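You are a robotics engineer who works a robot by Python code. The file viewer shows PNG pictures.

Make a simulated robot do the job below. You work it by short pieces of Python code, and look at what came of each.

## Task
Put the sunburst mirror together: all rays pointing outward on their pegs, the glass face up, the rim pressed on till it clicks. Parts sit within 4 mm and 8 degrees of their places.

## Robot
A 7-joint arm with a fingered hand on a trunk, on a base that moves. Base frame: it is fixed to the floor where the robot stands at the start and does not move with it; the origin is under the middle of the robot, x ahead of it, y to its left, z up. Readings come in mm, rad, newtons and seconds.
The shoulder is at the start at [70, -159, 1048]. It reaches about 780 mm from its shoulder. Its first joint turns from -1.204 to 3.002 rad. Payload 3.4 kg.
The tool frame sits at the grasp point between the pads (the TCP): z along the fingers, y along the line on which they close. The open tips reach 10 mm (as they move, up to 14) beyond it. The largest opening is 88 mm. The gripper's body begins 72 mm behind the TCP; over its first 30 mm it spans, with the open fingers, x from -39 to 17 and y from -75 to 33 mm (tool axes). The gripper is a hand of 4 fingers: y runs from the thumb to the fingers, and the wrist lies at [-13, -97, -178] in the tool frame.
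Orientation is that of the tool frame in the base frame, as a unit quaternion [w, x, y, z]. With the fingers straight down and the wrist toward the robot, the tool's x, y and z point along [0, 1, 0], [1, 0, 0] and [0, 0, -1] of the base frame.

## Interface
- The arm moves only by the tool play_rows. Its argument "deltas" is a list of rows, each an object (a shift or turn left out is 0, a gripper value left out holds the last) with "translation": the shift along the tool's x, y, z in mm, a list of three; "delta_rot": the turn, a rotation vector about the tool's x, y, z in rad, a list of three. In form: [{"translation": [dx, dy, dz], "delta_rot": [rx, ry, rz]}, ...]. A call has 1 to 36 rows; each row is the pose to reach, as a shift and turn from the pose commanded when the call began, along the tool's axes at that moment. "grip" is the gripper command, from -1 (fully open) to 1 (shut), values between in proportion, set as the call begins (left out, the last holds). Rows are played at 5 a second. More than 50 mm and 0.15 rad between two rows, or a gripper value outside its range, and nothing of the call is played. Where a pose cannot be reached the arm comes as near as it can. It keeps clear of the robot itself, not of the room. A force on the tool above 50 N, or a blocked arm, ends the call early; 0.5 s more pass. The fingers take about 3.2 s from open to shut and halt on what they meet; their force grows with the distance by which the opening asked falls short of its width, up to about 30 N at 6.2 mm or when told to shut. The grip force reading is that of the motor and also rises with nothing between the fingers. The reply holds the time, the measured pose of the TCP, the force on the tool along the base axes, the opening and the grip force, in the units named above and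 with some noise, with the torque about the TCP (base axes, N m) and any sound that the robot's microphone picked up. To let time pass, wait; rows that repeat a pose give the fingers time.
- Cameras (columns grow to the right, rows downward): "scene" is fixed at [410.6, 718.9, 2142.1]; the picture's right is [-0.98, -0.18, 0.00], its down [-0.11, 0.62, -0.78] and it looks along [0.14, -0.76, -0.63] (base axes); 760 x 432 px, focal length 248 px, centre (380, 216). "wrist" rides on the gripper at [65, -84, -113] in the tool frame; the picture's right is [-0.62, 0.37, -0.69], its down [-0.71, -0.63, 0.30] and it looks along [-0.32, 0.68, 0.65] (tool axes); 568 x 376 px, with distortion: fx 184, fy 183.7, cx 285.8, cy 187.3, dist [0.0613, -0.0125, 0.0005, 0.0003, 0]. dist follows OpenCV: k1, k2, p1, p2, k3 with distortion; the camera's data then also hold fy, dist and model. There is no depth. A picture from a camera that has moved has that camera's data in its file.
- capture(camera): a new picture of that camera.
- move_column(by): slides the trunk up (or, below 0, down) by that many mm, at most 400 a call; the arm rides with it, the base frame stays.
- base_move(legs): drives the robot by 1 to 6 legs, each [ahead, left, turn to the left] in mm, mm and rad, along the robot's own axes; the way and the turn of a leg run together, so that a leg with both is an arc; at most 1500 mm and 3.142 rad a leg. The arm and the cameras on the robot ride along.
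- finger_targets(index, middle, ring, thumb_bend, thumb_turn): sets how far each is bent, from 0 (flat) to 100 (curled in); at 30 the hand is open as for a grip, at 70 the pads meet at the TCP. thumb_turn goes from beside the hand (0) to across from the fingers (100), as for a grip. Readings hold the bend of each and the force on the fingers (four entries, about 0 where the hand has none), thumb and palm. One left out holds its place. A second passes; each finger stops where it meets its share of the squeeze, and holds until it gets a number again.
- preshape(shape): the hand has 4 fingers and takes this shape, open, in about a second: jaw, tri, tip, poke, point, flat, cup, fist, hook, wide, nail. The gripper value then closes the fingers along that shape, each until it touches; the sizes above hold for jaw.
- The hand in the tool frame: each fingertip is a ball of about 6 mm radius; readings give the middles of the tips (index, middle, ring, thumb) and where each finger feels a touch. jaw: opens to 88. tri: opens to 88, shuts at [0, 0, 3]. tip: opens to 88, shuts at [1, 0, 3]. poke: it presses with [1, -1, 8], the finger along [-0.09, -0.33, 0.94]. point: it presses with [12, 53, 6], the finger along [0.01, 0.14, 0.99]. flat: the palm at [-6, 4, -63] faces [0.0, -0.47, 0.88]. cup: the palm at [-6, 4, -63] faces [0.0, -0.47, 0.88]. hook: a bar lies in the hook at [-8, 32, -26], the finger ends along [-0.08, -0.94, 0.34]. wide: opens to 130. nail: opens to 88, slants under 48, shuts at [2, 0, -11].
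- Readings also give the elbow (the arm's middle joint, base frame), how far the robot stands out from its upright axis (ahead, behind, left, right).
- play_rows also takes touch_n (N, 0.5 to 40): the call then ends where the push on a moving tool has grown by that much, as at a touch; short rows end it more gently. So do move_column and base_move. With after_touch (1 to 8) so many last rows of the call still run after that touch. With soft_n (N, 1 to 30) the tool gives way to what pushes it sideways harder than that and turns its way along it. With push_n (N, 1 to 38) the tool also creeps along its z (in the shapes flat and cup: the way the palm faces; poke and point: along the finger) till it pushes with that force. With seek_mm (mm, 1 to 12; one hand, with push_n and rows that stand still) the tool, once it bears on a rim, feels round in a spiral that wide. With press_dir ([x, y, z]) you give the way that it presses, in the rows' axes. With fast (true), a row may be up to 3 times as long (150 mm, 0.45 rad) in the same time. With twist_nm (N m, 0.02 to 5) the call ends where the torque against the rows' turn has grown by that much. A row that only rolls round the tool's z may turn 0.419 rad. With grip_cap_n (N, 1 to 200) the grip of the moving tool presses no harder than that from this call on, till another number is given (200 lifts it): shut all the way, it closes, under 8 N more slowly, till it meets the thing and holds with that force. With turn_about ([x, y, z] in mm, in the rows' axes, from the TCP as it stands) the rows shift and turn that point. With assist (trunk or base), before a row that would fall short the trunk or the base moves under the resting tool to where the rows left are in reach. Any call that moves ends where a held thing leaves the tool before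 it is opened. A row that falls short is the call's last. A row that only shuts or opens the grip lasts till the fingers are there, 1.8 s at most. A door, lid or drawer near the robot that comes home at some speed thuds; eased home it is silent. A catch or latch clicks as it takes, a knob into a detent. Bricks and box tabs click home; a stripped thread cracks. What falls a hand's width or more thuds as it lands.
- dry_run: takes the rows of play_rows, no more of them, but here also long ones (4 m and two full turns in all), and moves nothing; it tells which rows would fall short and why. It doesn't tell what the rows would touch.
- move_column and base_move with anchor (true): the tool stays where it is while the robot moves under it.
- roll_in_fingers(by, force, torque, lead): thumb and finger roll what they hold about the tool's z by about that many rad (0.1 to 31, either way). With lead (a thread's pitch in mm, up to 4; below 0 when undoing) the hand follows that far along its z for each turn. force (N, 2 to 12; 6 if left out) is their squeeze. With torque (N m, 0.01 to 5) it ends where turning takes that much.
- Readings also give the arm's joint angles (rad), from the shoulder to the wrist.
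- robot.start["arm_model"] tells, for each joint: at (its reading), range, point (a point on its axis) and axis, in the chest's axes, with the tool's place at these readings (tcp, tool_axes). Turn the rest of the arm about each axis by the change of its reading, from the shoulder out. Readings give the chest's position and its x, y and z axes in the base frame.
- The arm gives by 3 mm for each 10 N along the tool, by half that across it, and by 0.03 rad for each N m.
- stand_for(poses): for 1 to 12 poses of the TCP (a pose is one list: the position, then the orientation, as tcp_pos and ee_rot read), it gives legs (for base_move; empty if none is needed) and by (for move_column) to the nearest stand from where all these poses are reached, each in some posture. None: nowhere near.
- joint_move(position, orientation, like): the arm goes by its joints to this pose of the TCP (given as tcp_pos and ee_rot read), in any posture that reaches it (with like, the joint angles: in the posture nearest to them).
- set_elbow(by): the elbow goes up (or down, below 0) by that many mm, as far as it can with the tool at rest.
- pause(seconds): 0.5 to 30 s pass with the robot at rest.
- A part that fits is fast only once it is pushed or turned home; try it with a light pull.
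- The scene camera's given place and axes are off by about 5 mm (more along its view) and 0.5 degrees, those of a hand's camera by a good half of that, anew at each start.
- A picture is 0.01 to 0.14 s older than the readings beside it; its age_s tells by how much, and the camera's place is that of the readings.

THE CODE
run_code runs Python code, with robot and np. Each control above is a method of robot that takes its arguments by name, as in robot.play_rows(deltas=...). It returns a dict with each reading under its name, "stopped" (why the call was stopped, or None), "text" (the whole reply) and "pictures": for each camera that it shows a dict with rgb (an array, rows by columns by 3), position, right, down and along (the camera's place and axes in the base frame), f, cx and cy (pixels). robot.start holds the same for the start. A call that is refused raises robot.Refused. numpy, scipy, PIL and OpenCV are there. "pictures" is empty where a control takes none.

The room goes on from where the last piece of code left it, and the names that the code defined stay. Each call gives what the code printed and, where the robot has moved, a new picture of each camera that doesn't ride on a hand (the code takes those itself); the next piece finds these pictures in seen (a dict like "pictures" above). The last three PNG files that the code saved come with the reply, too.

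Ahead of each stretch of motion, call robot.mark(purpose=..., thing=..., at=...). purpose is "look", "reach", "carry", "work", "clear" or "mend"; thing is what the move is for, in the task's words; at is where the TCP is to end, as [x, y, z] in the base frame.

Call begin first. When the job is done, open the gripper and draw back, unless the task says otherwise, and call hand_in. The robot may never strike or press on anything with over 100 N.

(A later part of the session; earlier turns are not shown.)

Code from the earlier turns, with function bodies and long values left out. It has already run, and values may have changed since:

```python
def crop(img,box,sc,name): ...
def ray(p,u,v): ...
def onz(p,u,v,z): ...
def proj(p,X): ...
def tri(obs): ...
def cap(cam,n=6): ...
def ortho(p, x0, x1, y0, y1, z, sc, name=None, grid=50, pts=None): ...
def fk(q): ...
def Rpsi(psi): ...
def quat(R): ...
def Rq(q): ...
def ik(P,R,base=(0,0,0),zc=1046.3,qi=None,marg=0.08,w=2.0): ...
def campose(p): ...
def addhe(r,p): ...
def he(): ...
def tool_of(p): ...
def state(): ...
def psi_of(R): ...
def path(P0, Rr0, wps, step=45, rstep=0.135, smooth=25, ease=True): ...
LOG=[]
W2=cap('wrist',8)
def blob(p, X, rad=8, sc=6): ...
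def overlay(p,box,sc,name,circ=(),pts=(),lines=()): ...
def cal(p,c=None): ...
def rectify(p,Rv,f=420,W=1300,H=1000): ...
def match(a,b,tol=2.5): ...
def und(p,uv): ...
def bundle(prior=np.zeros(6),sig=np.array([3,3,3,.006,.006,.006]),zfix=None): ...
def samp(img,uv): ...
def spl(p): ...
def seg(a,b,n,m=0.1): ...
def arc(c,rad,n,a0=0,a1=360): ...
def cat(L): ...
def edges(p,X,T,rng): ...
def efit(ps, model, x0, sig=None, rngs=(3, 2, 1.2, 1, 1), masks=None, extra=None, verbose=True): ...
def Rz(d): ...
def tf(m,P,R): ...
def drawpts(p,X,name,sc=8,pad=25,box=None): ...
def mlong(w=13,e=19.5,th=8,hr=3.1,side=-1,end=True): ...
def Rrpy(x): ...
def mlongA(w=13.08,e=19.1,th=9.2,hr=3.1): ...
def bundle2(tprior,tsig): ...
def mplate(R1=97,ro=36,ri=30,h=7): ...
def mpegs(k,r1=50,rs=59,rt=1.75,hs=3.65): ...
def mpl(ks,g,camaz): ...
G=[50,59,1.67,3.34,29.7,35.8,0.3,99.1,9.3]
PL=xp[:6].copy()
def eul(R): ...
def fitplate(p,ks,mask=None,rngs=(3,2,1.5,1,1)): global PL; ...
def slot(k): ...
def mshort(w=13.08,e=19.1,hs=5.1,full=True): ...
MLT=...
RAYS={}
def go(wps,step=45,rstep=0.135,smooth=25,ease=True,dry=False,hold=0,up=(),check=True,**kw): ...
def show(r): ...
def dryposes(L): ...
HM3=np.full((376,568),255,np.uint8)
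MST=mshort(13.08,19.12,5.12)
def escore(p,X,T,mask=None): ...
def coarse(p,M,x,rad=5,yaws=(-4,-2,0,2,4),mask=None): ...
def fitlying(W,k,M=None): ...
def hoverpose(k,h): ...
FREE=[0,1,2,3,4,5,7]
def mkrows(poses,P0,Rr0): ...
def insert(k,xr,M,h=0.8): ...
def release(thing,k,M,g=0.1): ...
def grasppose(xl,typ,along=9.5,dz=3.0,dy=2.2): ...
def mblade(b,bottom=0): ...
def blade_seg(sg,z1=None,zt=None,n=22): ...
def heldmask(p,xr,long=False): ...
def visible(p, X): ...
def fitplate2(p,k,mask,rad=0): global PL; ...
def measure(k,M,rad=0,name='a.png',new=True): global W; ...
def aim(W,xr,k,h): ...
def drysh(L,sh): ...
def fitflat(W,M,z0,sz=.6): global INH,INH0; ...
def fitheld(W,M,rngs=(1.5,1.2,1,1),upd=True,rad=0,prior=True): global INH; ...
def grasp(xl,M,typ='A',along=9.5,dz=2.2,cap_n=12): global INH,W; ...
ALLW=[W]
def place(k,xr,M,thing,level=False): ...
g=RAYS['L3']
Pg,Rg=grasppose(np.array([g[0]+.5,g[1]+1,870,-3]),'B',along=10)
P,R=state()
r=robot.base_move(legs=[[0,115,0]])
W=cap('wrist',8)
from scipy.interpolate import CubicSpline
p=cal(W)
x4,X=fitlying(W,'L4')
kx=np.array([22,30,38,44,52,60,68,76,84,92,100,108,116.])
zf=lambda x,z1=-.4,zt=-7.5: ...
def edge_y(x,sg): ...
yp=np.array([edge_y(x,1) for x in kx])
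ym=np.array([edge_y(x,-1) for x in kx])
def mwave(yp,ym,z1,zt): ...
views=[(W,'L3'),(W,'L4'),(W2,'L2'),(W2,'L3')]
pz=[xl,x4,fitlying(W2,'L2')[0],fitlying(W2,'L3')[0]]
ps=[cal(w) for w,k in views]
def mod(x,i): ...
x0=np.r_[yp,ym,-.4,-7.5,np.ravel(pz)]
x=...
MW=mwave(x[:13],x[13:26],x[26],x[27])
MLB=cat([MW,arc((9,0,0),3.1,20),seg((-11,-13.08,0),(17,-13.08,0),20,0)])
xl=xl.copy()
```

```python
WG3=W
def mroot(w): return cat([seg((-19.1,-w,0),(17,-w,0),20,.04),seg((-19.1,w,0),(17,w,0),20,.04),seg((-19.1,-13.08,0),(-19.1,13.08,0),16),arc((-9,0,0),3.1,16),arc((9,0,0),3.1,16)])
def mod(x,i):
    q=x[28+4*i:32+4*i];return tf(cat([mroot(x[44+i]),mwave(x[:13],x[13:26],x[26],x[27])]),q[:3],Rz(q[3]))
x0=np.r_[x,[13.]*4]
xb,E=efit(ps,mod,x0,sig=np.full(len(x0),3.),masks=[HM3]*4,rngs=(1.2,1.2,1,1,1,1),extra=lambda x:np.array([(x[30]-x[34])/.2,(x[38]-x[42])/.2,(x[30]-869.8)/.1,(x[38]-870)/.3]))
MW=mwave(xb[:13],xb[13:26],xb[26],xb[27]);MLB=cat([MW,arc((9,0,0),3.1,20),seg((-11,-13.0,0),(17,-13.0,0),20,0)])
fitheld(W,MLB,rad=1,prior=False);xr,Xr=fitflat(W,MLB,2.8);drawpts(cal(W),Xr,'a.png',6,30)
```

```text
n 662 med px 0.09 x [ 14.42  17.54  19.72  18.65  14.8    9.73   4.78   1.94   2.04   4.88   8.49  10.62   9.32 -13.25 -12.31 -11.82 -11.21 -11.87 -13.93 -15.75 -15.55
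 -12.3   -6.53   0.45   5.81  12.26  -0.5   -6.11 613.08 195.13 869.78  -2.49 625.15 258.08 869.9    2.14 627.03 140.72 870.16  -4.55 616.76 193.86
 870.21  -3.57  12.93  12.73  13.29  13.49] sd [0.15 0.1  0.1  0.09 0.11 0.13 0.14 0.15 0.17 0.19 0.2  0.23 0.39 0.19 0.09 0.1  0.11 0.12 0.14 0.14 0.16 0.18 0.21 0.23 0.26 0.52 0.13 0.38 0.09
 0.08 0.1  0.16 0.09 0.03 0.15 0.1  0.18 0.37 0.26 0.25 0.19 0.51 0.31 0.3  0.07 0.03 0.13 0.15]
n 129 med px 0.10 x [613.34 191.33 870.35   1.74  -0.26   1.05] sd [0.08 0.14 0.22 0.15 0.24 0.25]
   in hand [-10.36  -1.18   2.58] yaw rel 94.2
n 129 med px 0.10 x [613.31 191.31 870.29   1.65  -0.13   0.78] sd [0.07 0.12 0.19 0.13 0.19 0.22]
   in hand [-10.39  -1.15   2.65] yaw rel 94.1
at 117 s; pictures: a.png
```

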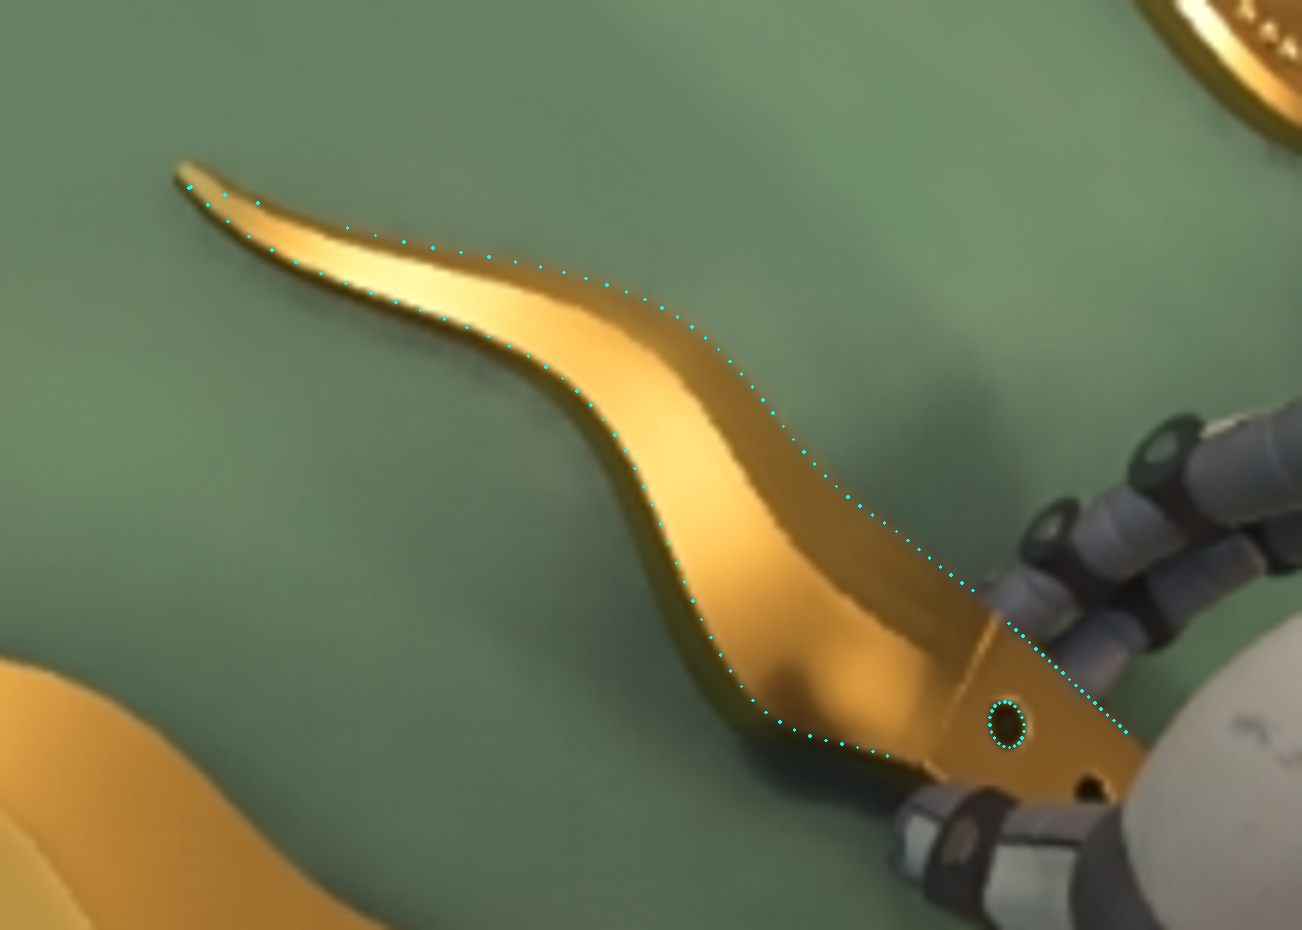

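```python
PLN=np.array([690.8,-473.2,871.3,-2.65,0,0])
T=hoverpose(2,20);print(T[0],psi_of(T[1]))
robot.mark(purpose='carry',thing='third long ray',at=[round(T[0][0]),round(T[0][1]),874])
P,R=state()
r=go([(P+[0,-8,55],R@Rz(-1)),(T[0]+[-4,28,38],T[1]@Rz(4)),T],up=(3,8))
xr=measure(2,MLB,rad=1);ALLW.append(W)
```

```text
[ 695.9  -404.09  893.95] -6.783541641504783
t 121.6 stop None tcp [697.3, -404.0, 891.4] psi -7.1 F [-0.2, -0.1, 0.2] w 18.3 gf 12.2 ff [6.9, 5.1, 0.0, 0.0, 11.9, 0.1] 
   q [2.089, 1.107, 0.744, 0.937, -1.031, -0.799, -0.236] tips [[6.9, 15.0, 4.2], [-7.5, 16.0, 3.6], [-22.2, -4.3, -55.0], [0.2, -18.4, 3.3]]
   touch : [[7.0, 11.7, 3.5], [-7.4, 12.2, 3.6], None, [0.0, -14.0, 3.2]]
n 127 med px 0.10 x [ 695.97 -412.62  887.67   85.83    1.96    1.27] sd [0.11 0.08 0.18 0.15 0.23 0.23]
   in hand [-9.88 -1.22  2.58] yaw rel 92.9
plate [ 692.16 -471.92  871.43   -2.04    0.27    0.02] n 405 {1: [-0.0, -0.0, 0.0], 3: [-0.4, 0.1, 0.6], 4: [-0.2, 0.0, -0.4], 5: [-0.1, 0.3, -1.3], 6: [0.8, -0.5, 2.3]}
   offset to slot [ -1.71  -0.33 -16.21] yaw 2.13
at 122 s; pictures: scene, a.png
```

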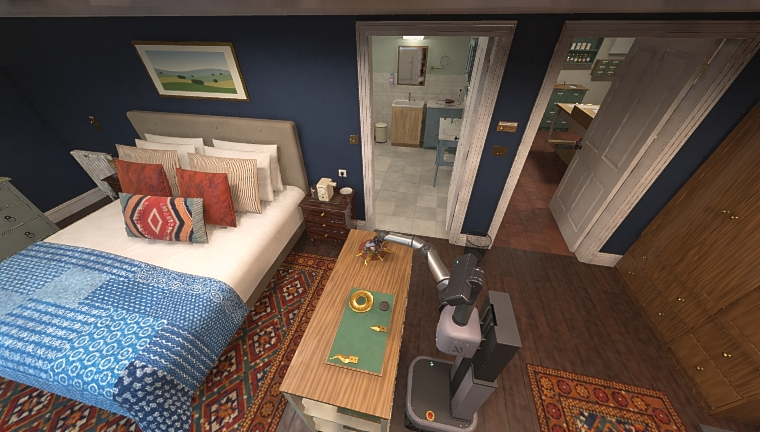

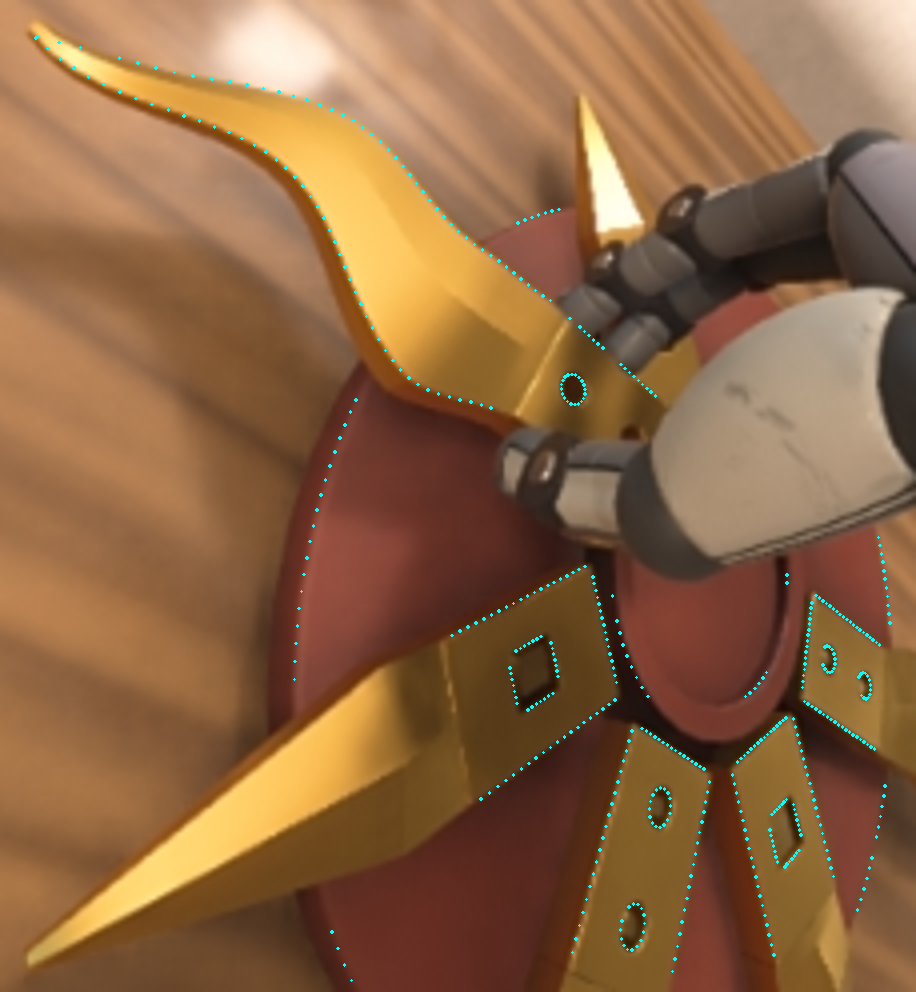

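```python
def platemodel(p,PLx,free,k,g):
    d=p['position']-PLx[:3];az=np.degrees(np.arctan2(d[1],d[0]))-PLx[3]
    return cat([mpl([j for j in free if j!=k],g,az),arc((0,0,-g[8]),g[7],120,1.5,361.5)])
def seated(j,o,zt): return tf(tf(MST if j%2 else MLT,np.array([59+o[0],o[1],zt]),Rz(o[2])),np.zeros(3),Rz(45*j))
sets=[(ALLW[4],[0,2,5,7],1,'B'),(ALLW[-2],[0,2,7],5,'A'),(ALLW[-1],[0,2,7],2,'B')]
Fsave=list(FREE);PLsave=PL.copy();pp=[];mk=[];vis=[];x0=[]
for w,fr,k,ty in sets:
    FREE[:]=fr;p=cal(w);P,R=tool_of(w)
    xx=np.r_[P+R@[-11 if ty=='B' else 13,-2,2.6],psi_of(R)+(92 if ty=='B' else -89),0,0];m=heldmask(p,xx,k%2==0)&HM3
    fitplate2(p,k,m,4);pp.append(p);mk.append(m);x0.append(PL.copy());vis.append(visible(p,tf(platemodel(p,PL,fr,k,G),PL[:3],Rrpy(PL[3:]))[0]))
FREE[:]=Fsave
js=[1,3,4,5,6]
def mod(x,i):
    w,fr,k,ty=sets[i];q=x[6*i:6*i+6];m=platemodel(pp[i],x0[i],fr,k,G);m=(m[0][vis[i]],m[1][vis[i]])
    return tf(cat([m]+[seated(j,x[19+3*n:22+3*n],x[18]) for n,j in enumerate(js) if j not in fr and j!=k]),q[:3],Rrpy(q[3:]))
xi=np.r_[np.ravel([np.r_[q[:3],-2.68,0,0] for q in x0]),.4,np.zeros(15)]
xj,E=efit(pp,mod,xi,sig=np.r_[np.tile([5,5,5,.1,.15,.15],3),1,np.tile([.6,.6,2],5)],masks=mk,rngs=(2,1.5,1.2,1,1))
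OFFS={j:xj[19+3*n:22+3*n] for n,j in enumerate(js)};ZTOP=xj[18];print(OFFS,ZTOP)
```

```text
plate [ 691.03 -471.66  871.88   -1.82    0.07    0.07] n 291 {3: [-0.1, 0.3, 0.1], 4: [0.4, 0.1, 0.2], 6: [0.0, 0.0, 0.0]}
plate [ 689.74 -473.44  870.79   -2.63    0.01    0.01] n 550 {1: [1.1, -0.0, -0.1], 3: [0.4, 0.3, 1.3], 4: [-0.1, 0.3, 0.5], 6: [0.2, 0.2, 2.4]}
plate [ 692.15 -471.98  871.35   -2.01    0.23   -0.03] n 379 {1: [0.0, 0.0, -0.0], 3: [-0.4, 0.1, 0.5], 4: [-0.2, 0.1, -0.4], 5: [-0.1, 0.3, -1.4], 6: [0.8, -0.5, 2.2]}
n 1221 med px 0.14 x [ 691.47 -471.28  872.66   -2.77   -0.02    0.37  689.77 -473.4   870.73   -2.66   -0.01   -0.04  692.12 -471.81  871.91   -2.66    0.1     0.21
    0.48    0.93    0.1    -0.07    0.37    0.39    1.32   -0.03    0.25    0.56   -0.41    0.53   -0.56    0.03    0.01    2.8 ] sd [0.06 0.08 0.12 0.06 0.07 0.06 0.03 0.02 0.04 0.03 0.03 0.04 0.04 0.1  0.14 0.05 0.08 0.06 0.06 0.04 0.06 0.14 0.03 0.04 0.11 0.03 0.06 0.12 0.08
 0.1  0.3  0.08 0.07 0.2 ]
{1: array([ 0.93,  0.1 , -0.07]), 3: array([0.37, 0.39, 1.32]), 4: array([-0.03,  0.25,  0.56]), 5: array([-0.41,  0.53, -0.56]), 6: array([0.03, 0.01, 2.8 ])} 0.48150467837548716
at 122 s; pictures: none, as the robot has not moved
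```

```python
def fitplate2(p,k,mask,rad=0):
    global PL
    if rad: PL=PLN.copy()
    done=[j for j in range(8) if j not in FREE and j!=k]
    m=platemodel(p,PL,FREE,k,G);v=visible(p,tf(m,PL[:3],Rrpy(PL[3:6]))[0]);m=(m[0][v],m[1][v])
    def full(n): return cat([m]+[seated(j,n[3*i:3*i+3],ZTOP) for i,j in enumerate(done)])
    n0=np.ravel([OFFS.get(j,np.zeros(3)) for j in done]);sg=np.ravel([[.1,.1,.3] if j in OFFS else [.4,.4,1.5] for j in done])
    if rad: PL=coarse(p,full(n0),PL,4,(0,),mask)
    x,E=efit([p],lambda x,i:tf(full(x[6:]),x[:3],Rrpy(x[3:6])),np.r_[PL[:4],0,0,n0],sig=np.r_[5,5,2,.15,.12,.12,sg],masks=[mask],rngs=(2,1.5,1.2,1,1),verbose=False)
    PL=x[:6];print('plate',PL,'n',E[0][2].sum(),{j:x[6+3*i:9+3*i].round(1).tolist() for i,j in enumerate(done)})
    return x,tf(full(x[6:]),x[:3],Rrpy(x[3:6]))[0][E[0][2]]
xr=measure(2,MLB,new=False)
def place(k,xr,M,thing,level=False,gain=.8):
    for it in range(3):
        off=(slot(k)[0]-xr[:3])[:2]
        if not level: xr[4]=0
        if np.linalg.norm(off)<1.15 and xr[2]-PL[2]<16: break
        a=aim(W,xr,k,12.0-.4*it)
        go([(a[0]-(1-gain)*np.r_[off,0],a[1])],step=4)
        xr=measure(k,M,rad=1);ALLW.append(W)
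    else:
        print('not aligned');return xr
    h0=xr[2]-slot(k)[0][2];a=aim(W,xr,k,min(11,h0-.5));b=aim(W,xr,k,.8);c=.4*np.r_[off,0]
    r=go([(a[0]-c,a[1]),(b[0]-c,b[1])],step=2.2,smooth=0,ease=False,touch_n=3.5)
    xr=measure(k,M,rad=1);ALLW.append(W);crop(W['rgb'],(170,130,350,310),5,'w.png')
    return xr
xr=place(2,xr,MLB,'third long ray')
```

```text
n 127 med px 0.10 x [ 695.97 -412.63  887.66   85.83    1.96    1.27] sd [0.11 0.08 0.18 0.15 0.23 0.23]
   in hand [-9.88 -1.22  2.58] yaw rel 92.9
plate [ 692.14 -471.86  871.75   -2.64    0.15    0.13] n 407 {1: [0.9, 0.1, -0.1], 3: [0.1, 0.5, 1.3], 4: [-0.1, 0.2, 0.4], 5: [-0.4, 0.5, -0.6], 6: [0.1, -0.1, 2.9]}
   offset to slot [ -1.11  -0.29 -15.78] yaw 1.53
   offset to slot [ -1.11  -0.29 -15.78] yaw 1.53
   offset to slot [ -1.11  -0.29 -15.78] yaw 1.53
t 123.6 stop None tcp [697.0, -403.1, 874.8] psi -5.3 F [0.3, -2.2, 0.7] w 18.9 gf 11.9 ff [6.8, 5.9, 0.0, 0.1, 12.3, 0.0] 
   q [2.04, 1.11, 0.759, 0.929, -0.99, -0.775, -0.297] tips [[7.0, 14.1, 4.1], [-8.1, 15.6, 2.8], [-22.2, -4.3, -55.0], [-0.5, -18.3, 2.2]]
   touch : [[7.4, 11.1, 3.9], [-8.0, 11.7, 3.7], None, [-1.2, -13.7, 2.2]]
n 130 med px 0.14 x [ 695.87 -415.3   872.22   89.22    1.07    1.75] sd [0.11 0.08 0.18 0.16 0.26 0.24]
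   in hand [-11.14  -0.88   2.31] yaw rel 94.5
plate [ 692.13 -473.51  871.58   -2.52    0.12    0.16] n 402 {1: [0.9, 0.1, -0.1], 3: [0.1, 0.5, 1.2], 4: [-0.1, 0.2, 0.5], 5: [-0.3, 0.6, -0.7], 6: [0.1, -0.1, 2.9]}
   offset to slot [-1.13  0.73 -0.47] yaw -1.75
at 124 s; pictures: scene, a.png, w.png
```

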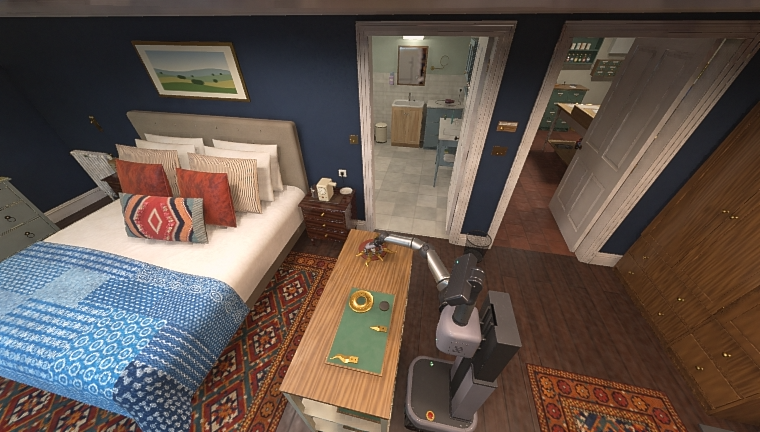

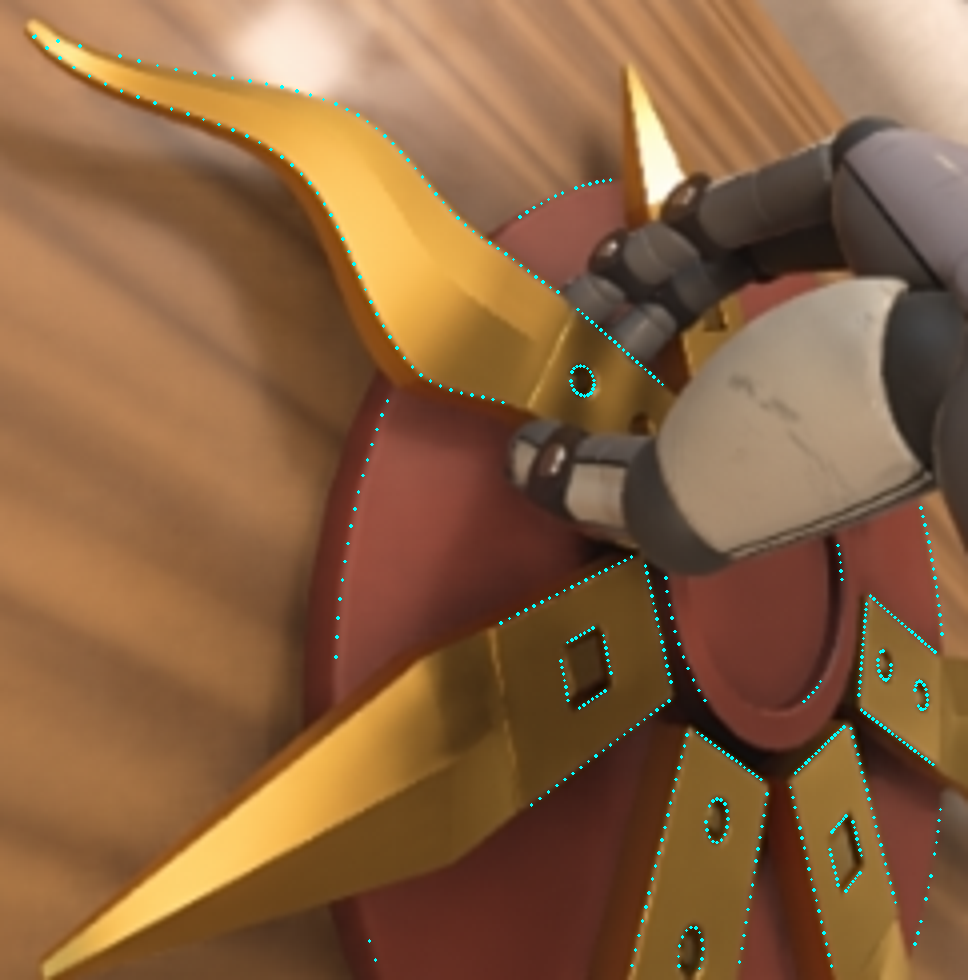

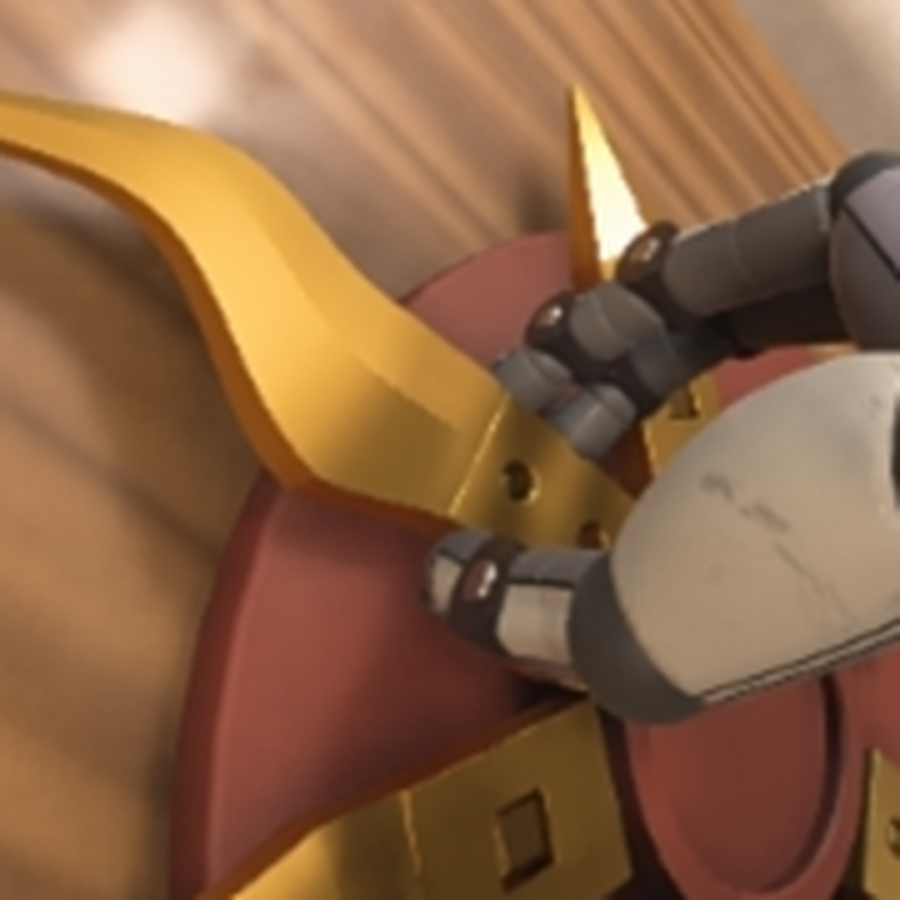

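```python
xr=release('third long ray',2,MLB,0.14);ALLW.append(W)
xr,_=fitheld(W,MLB,rad=1,prior=False);aim(W,xr,2,0)
for sy in (100,130,160):
    print(sy);drysh([((695,-404+sy,925),-5),((639,200,920),-85),((639,255,900),-88),((639,255,872),-88)],(0,sy))
```

```text
t 125.4 stop None tcp [696.8, -402.6, 874.5] psi -5.3 F [0.5, 0.0, -0.2] w 38.4 gf 0.0 ff [0.0, 0.1, 0.1, 0.0, 0.0, 0.0] 
   q [2.04, 1.11, 0.759, 0.929, -0.99, -0.775, -0.297] tips [[6.9, 25.3, 2.8], [-8.2, 24.1, 3.3], [-21.0, -6.0, -46.9], [0.7, -26.2, 2.8]]
   mean force : [-0.23, -0.49, 0.3]
n 131 med px 0.10 x [ 695.41 -415.37  871.48   90.11   -0.12   -0.07] sd [0.1  0.07 0.17 0.14 0.22 0.24]
   in hand [-11.7   -0.96   2.65] yaw rel 95.4
plate [ 692.14 -473.63  871.49   -2.49    0.14    0.1 ] n 386 {1: [0.9, 0.1, -0.1], 3: [0.2, 0.5, 1.3], 4: [-0.1, 0.2, 0.5], 5: [-0.4, 0.6, -0.6], 6: [0.1, -0.1, 2.9]}
   offset to slot [-0.71  0.69  0.11] yaw -2.60
n 131 med px 0.09 x [ 695.55 -415.48  871.2    90.19   -0.29   -0.42] sd [0.13 0.08 0.22 0.15 0.24 0.27]
   in hand [-11.8   -0.82   2.92] yaw rel 95.5
   offset to slot [-0.84  0.79  0.39] yaw -2.68
100
every row is in reach

130
every row is in reach

160
every row is in reach
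at 125 s; pictures: scene, b.png
```

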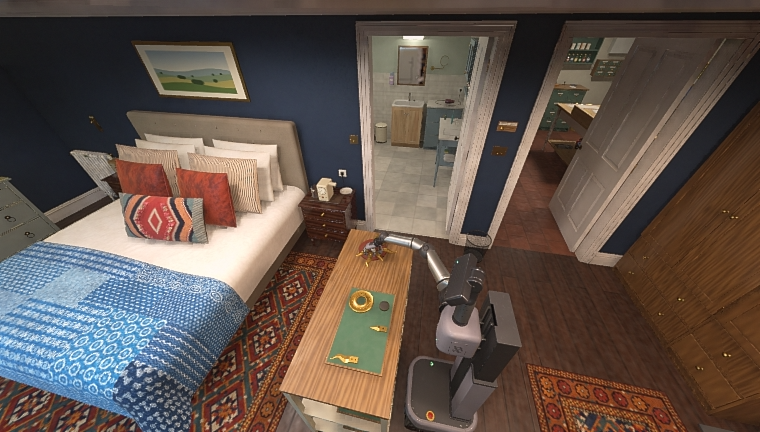

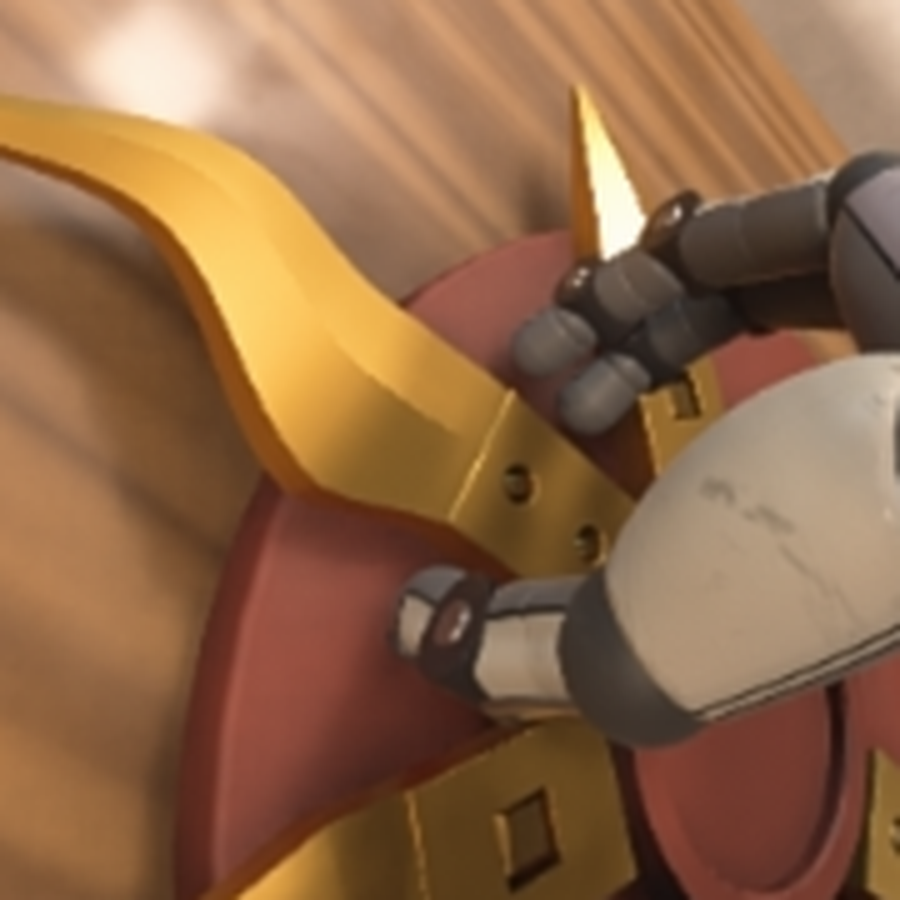

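```python
RAYS['L4']=np.array([628,257.7,2.1])
g=RAYS['L4'];Pg,Rg=grasppose(np.array([g[0],g[1],870,g[2]-2]),'B',along=11)
robot.mark(purpose='reach',thing='fourth long ray',at=[float(v) for v in Pg.round()])
P,R=state()
r=go([(P+[0,0,48],R),(Pg+[0,-200,48],Rg@Rz(-6)),(Pg+[0,-150,28],Rg)],up=(2,6))
r=robot.base_move(legs=[[0,150,0]]);LOG.append(r);show(r);print(r['robot x, y, heading'])
W=cap('wrist',8);addhe(r,W);WL4=W
MLF=cat([MLT,MW])
xl,X=fitlying(W,'L4',MLF);drawpts(cal(W),X,'a.png',4,box=(80,20,380,300));print(tool_of(W)[0])
```

```text
t 129.2 stop None tcp [638.4, 106.4, 900.7] psi -89.5 F [0.2, 0.2, 0.6] w 38.4 gf 0.0 ff [0.0, 0.1, 0.1, 0.1, 0.0, 0.0] 
   q [2.091, -0.08, 0.878, 1.22, -1.14, -1.717, 2.553] tips [[6.9, 25.3, 2.8], [-8.2, 24.1, 3.3], [-21.0, -6.0, -46.9], [0.7, -26.2, 2.8]]
t 130.9 stop None tcp [637.9, 256.5, 900.7] psi -89.5 F [0.2, -0.1, 0.2] w 38.4 gf 0.0 ff [0.1, 0.1, 0.1, 0.0, 0.1, 0.0] 
   q [2.091, -0.08, 0.878, 1.22, -1.14, -1.717, 2.552] tips [[6.9, 25.3, 2.8], [-8.2, 24.1, 3.3], [-21.0, -6.0, -46.9], [0.7, -26.2, 2.8]]
[125.2, 251.4, -0.003]
n 133 med px 0.10 x [625.49 258.59 869.58   2.47] sd [0.07 0.1  0.18 0.04]
[637.87 256.54 900.91]
at 131 s; pictures: scene, a.png
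```

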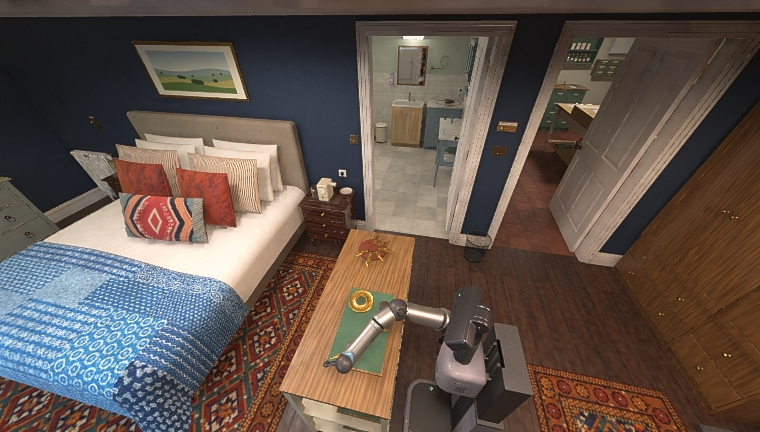

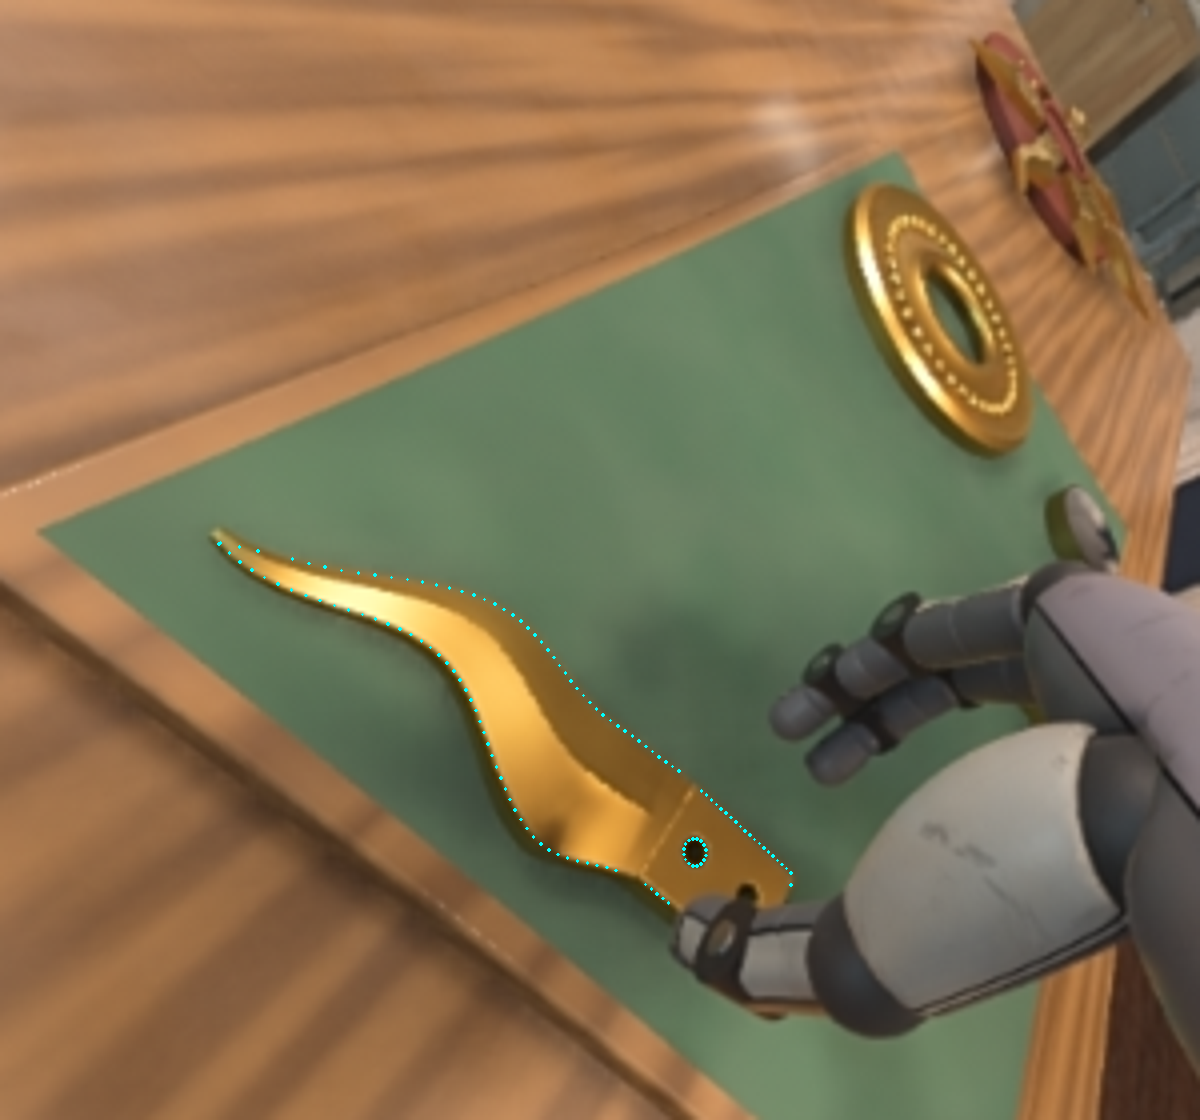

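```python
def grasppose(xl,typ,along=9.5,dz=3.0,dy=1.6):
    Rg=Rpsi(xl[3]+(89.5 if typ=='A' else -92.5));return xl[:3]+Rz(xl[3])@[along,0,dz]+Rg@[0,dy,0],Rg
xl=xl.copy();xl[:3]=onz(cal(W),*proj(cal(W),xl[:3])[0],870.0)
xr=grasp(xl,MLB,'B',along=11)
drysh([((637,256-450,930),-90),((762,-476,925),-95),((762,-476,872),-95),((762,-476,925),-95),((650,-200,930),0),((527,87,920),91),((527,87,872),91),((527,87,920),91),((738,-524,920),42),((738,-524,872),42)],(0,-450))
```

```text
t 133.5 stop None tcp [636.3, 257.2, 871.8] psi -90.0 F [-0.4, 1.2, 2.7] w 38.8 gf 0.0 ff [0.0, 0.5, 0.0, 0.0, 1.0, 0.0] 
   q [2.046, -0.101, 0.845, 1.222, -1.141, -1.669, 2.588] tips [[6.9, 25.3, 2.8], [-7.0, 24.5, 2.8], [-21.0, -6.0, -46.9], [0.7, -26.2, 2.8]]
   touch : [None, [-9.7, 24.4, 10.0], None, [3.7, -28.8, 10.4]]
t 135.3 stop None tcp [636.3, 257.1, 872.0] psi -90.0 F [0.4, 0.6, 2.4] w 19.8 gf 11.6 ff [5.1, 6.0, 0.0, 0.1, 13.0, 0.0] 
   q [2.046, -0.099, 0.845, 1.222, -1.141, -1.669, 2.587] tips [[6.9, 14.6, 3.7], [-8.0, 15.6, 2.3], [-20.9, -6.3, -50.9], [-0.7, -18.2, 2.7]]
   mean force : [-0.26, 0.47, 2.21]
   touch : [[6.8, 12.2, 3.1], [-9.1, 12.1, 3.3], None, [0.8, -15.3, 4.0]]
n 130 med px 0.10 x [625.35 257.3  868.3    0.35  -0.28   0.24] sd [0.08 0.15 0.23 0.17 0.25 0.25]
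   in hand [-11.08  -1.44   2.75] yaw rel 90.4
n 129 med px 0.10 x [625.37 257.34 868.37   0.25  -0.14   0.19] sd [0.08 0.13 0.19 0.13 0.19 0.22]
   in hand [-11.06  -1.49   2.68] yaw rel 90.3
every row is in reach
at 135 s; pictures: scene, a.png
```

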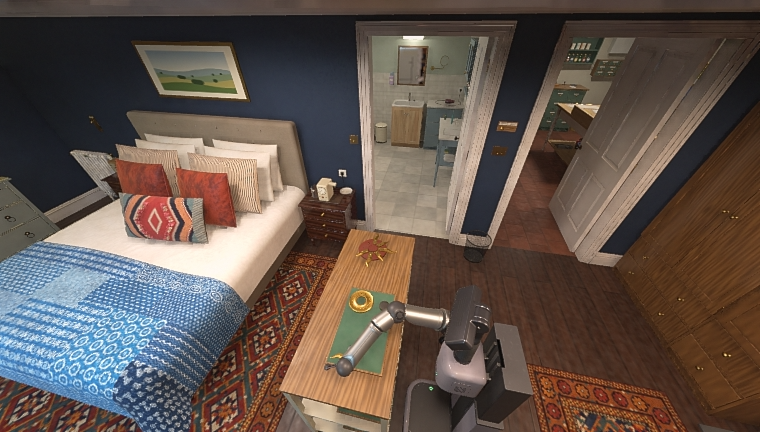

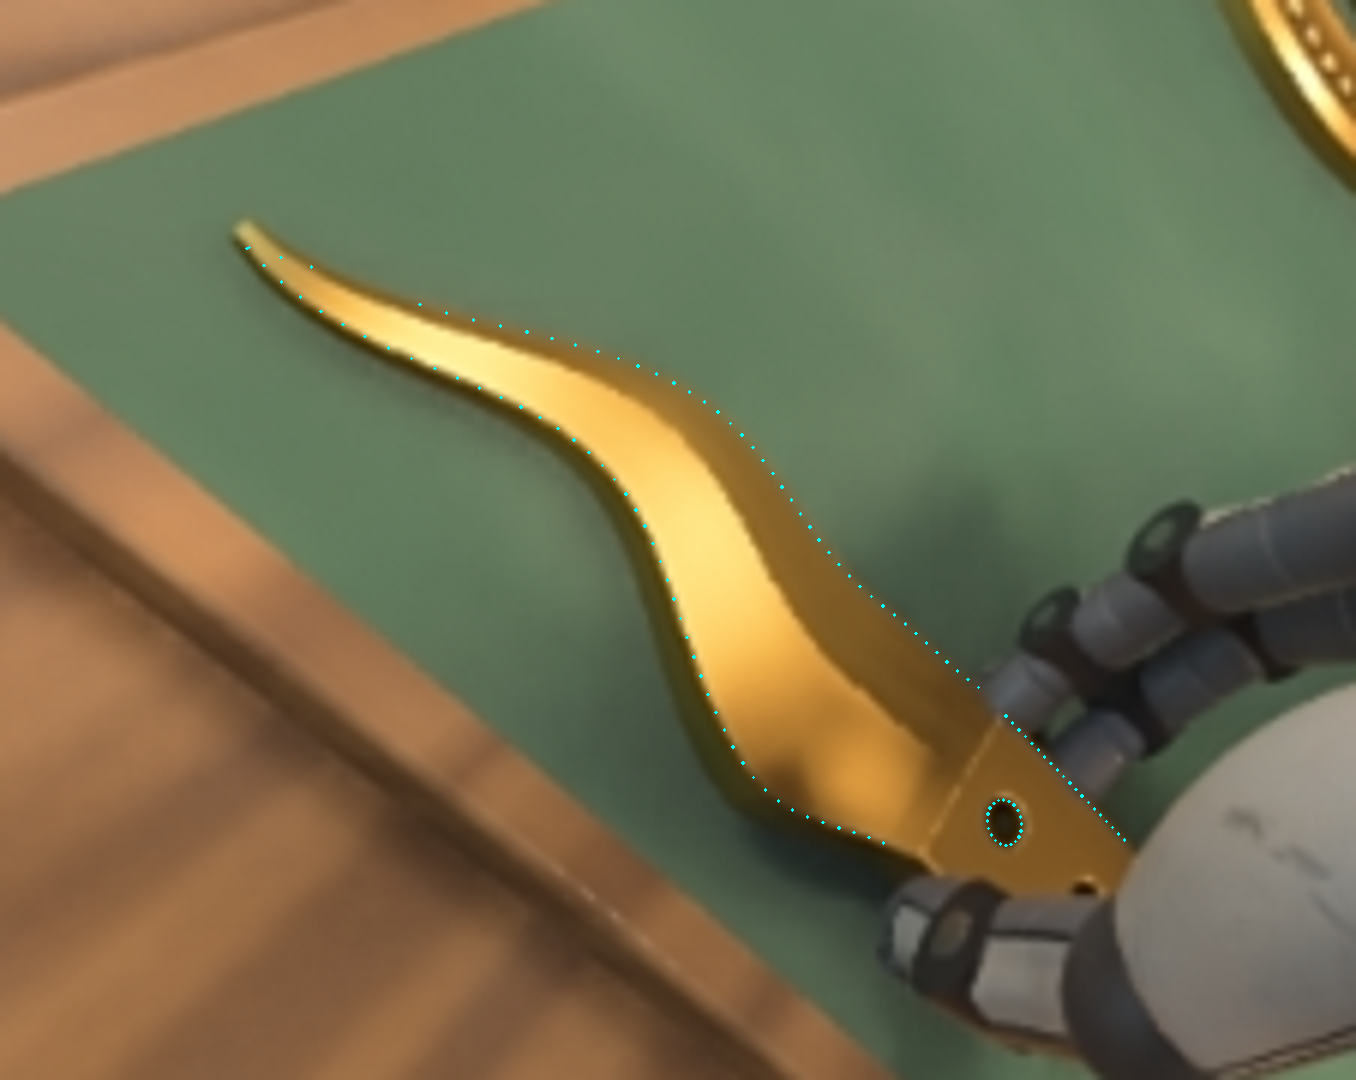

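```python
MLB=(MLB[0]*0.993,MLB[1]);fitheld(W,MLB,rad=1,prior=False);fitflat(W,MLB,1.9)
T=hoverpose(0,19);print(T[0],psi_of(T[1]))
robot.mark(purpose='carry',thing='fourth long ray',at=[round(T[0][0]),round(T[0][1]),874])
P,R=state()
r=go([(P+[0,-5,55],R),((730,T[0][1]+450+70,932),T[1])],up=(3,8))
r=robot.base_move(legs=[[0,-450,0]]);LOG.append(r);show(r);print(r['robot x, y, heading'])
if not r['stopped']:
    r=go([(T[0]+[-3,6,22],T[1]),T],step=30,smooth=15)
    xr=measure(0,MLB,rad=1);ALLW.append(W)
```

```text
n 129 med px 0.09 x [625.88 257.86 869.13   0.36  -0.31   0.26] sd [0.08 0.15 0.23 0.17 0.25 0.25]
   in hand [-10.55  -2.01   1.93] yaw rel 90.4
n 129 med px 0.10 x [625.89 257.89 869.17   0.26  -0.15   0.19] sd [0.08 0.13 0.19 0.13 0.19 0.22]
   in hand [-10.54  -2.04   1.88] yaw rel 90.3
[ 760.15 -478.51  892.18] -92.99334430407211
t 138.7 stop None tcp [733.9, 40.9, 931.9] psi -92.9 F [0.0, 0.2, -0.5] w 19.7 gf 12.2 ff [5.0, 6.5, 0.1, 0.0, 11.4, 0.0] 
   q [2.079, 0.215, 0.63, 0.951, -1.248, -1.604, 2.051] tips [[6.9, 14.6, 3.7], [-7.7, 16.0, 3.0], [-20.9, -4.0, -55.1], [-0.7, -18.2, 2.7]]
   touch : [[6.8, 12.2, 3.1], [-7.5, 12.3, 3.4], None, [-0.3, -13.4, 3.2]]
t 141.8 stop None tcp [736.2, -407.5, 931.8] psi -92.7 F [0.5, 0.0, 0.1] w 20.7 gf 11.5 ff [5.6, 6.3, 0.0, 0.0, 12.0, 0.0] 
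   q [2.077, 0.213, 0.63, 0.948, -1.248, -1.606, 2.047] tips [[6.0, 14.8, 2.1], [-7.7, 16.0, 3.0], [-20.9, -4.0, -55.1], [-0.4, -18.7, 2.4]]
   touch : [[5.7, 11.7, 3.1], [-7.3, 10.9, 3.6], None, [-0.3, -15.4, 3.9]]
[127.4, -194.3, 0.001]
t 143.3 stop None tcp [759.7, -477.7, 891.0] psi -92.7 F [-0.3, -0.9, -0.3] w 19.9 gf 12.3 ff [5.1, 7.2, 0.0, 0.0, 12.1, 0.0] 
   q [1.913, 0.25, 0.562, 0.7, -1.26, -1.496, 1.869] tips [[6.8, 13.8, 3.3], [-7.7, 16.0, 3.0], [-20.9, -4.0, -55.1], [-0.5, -19.6, 2.0]]
   touch : [[7.2, 10.6, 2.8], [-8.0, 11.4, 3.2], None, [-1.3, -15.4, 3.4]]
n 120 med px 0.10 x [ 749.19 -476.7   888.5    -0.08    0.88    0.45] sd [0.08 0.11 0.17 0.17 0.26 0.25]
   in hand [-10.96  -2.45   1.58] yaw rel 92.5
plate [ 691.68 -471.83  871.05   -2.46   -0.33    0.08] n 418 {1: [0.5, 0.2, -0.0], 2: [0.2, -0.3, 2.0], 3: [0.3, 0.3, 1.3], 4: [-0.0, 0.2, 0.6], 5: [-0.4, 0.6, -0.2], 6: [0.0, 0.0, 2.8]}
   offset to slot [  1.44   2.34 -17.11] yaw -2.38
at 143 s; pictures: scene, a.png
```

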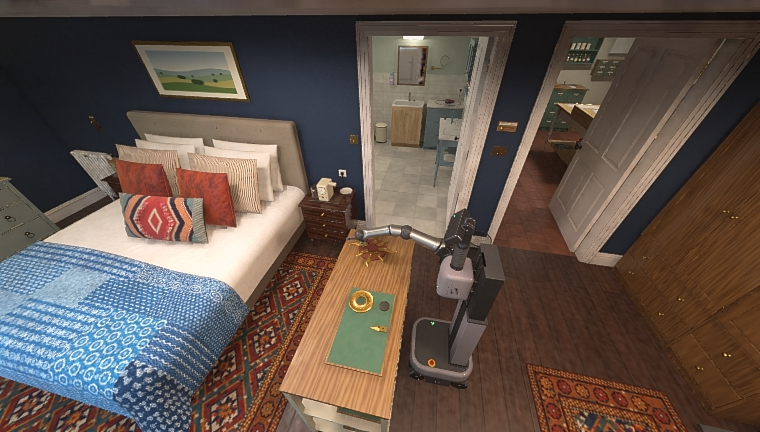

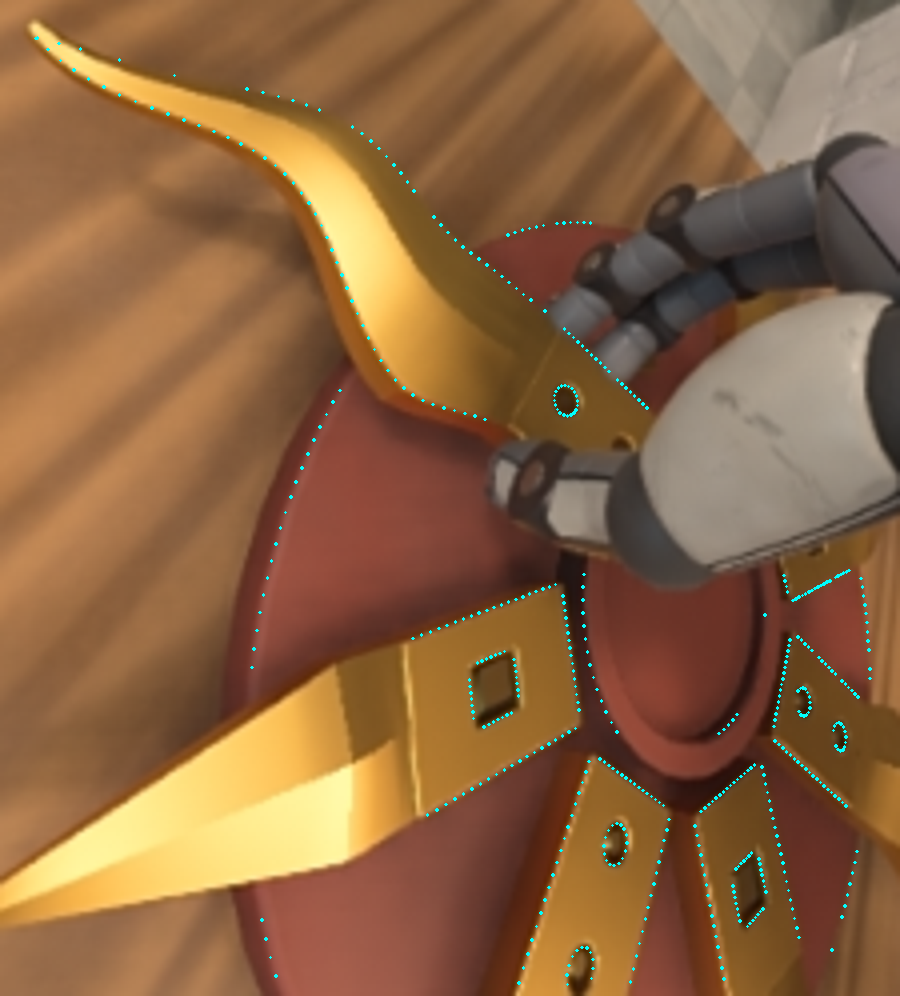

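```python
xr=place(0,xr,MLB,'fourth long ray')
```

```text
offset to slot [  1.44   2.34 -17.11] yaw -2.38
t 144.2 stop None tcp [761.8, -476.3, 886.1] psi -95.4 F [0.5, -0.7, -0.3] w 19.9 gf 12.4 ff [5.4, 6.0, 0.0, 0.0, 11.4, 0.1] 
   q [1.866, 0.216, 0.56, 0.616, -1.244, -1.529, 1.876] tips [[6.8, 13.8, 3.3], [-7.7, 16.0, 3.0], [-20.9, -4.0, -55.1], [-0.4, -19.3, 2.6]]
   touch : [[6.8, 10.9, 3.1], [-7.1, 11.4, 2.8], None, [-0.4, -14.4, 2.6]]
n 123 med px 0.10 x [ 751.34 -472.87  884.22   -4.54    1.02    0.24] sd [0.08 0.12 0.18 0.16 0.24 0.24]
   in hand [-10.38  -2.73   1.72] yaw rel 90.8
plate [ 691.75 -471.13  872.09   -2.59   -0.27    0.  ] n 423 {1: [0.6, 0.2, -0.1], 2: [0.2, -0.3, 2.0], 3: [0.3, 0.3, 1.4], 4: [-0.0, 0.1, 0.5], 5: [-0.4, 0.7, -0.8], 6: [0.0, 0.0, 2.8]}
   offset to slot [ -0.65  -0.93 -11.86] yaw 1.96
   offset to slot [ -0.65  -0.93 -11.86] yaw 1.96
   offset to slot [ -0.65  -0.93 -11.86] yaw 1.96
t 145.9 stop stopped in row 6: the force on the tool changed by as much as was asked; the commanded pose now lies on the row's line, as far along as the tool got tcp [762.6, -476.8, 880.6] psi -93.2 F [-1.6, -1.5, -1.2] w 19.9 gf 11.7 ff [5.4, 7.5, 0.0, 0.0, 11.0, 0.0] 
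   q [1.887, 0.236, 0.552, 0.681, -1.251, -1.487, 1.887] tips [[7.3, 15.4, 2.9], [-7.7, 16.0, 3.0], [-20.9, -4.0, -55.1], [-0.4, -19.3, 2.6]]
   touch : [[7.2, 10.8, 2.6], [-7.3, 10.6, 3.6], None, [0.4, -15.3, 3.9]]
n 120 med px 0.10 x [ 751.11 -474.93  878.94   -2.52    3.3    -0.28] sd [0.08 0.12 0.18 0.16 0.25 0.25]
   in hand [-10.31  -2.63   1.26] yaw rel 90.8
plate [ 691.89 -472.28  872.01   -2.52   -0.39    0.02] n 414 {1: [0.5, 0.2, -0.2], 2: [0.2, -0.3, 1.9], 3: [0.3, 0.4, 1.4], 4: [0.0, 0.1, 0.6], 5: [-0.4, 0.6, -0.5], 6: [0.0, 0.0, 2.8]}
   offset to slot [-0.27  0.05 -6.54] yaw 0.00
at 146 s; pictures: scene, a.png, w.png
```

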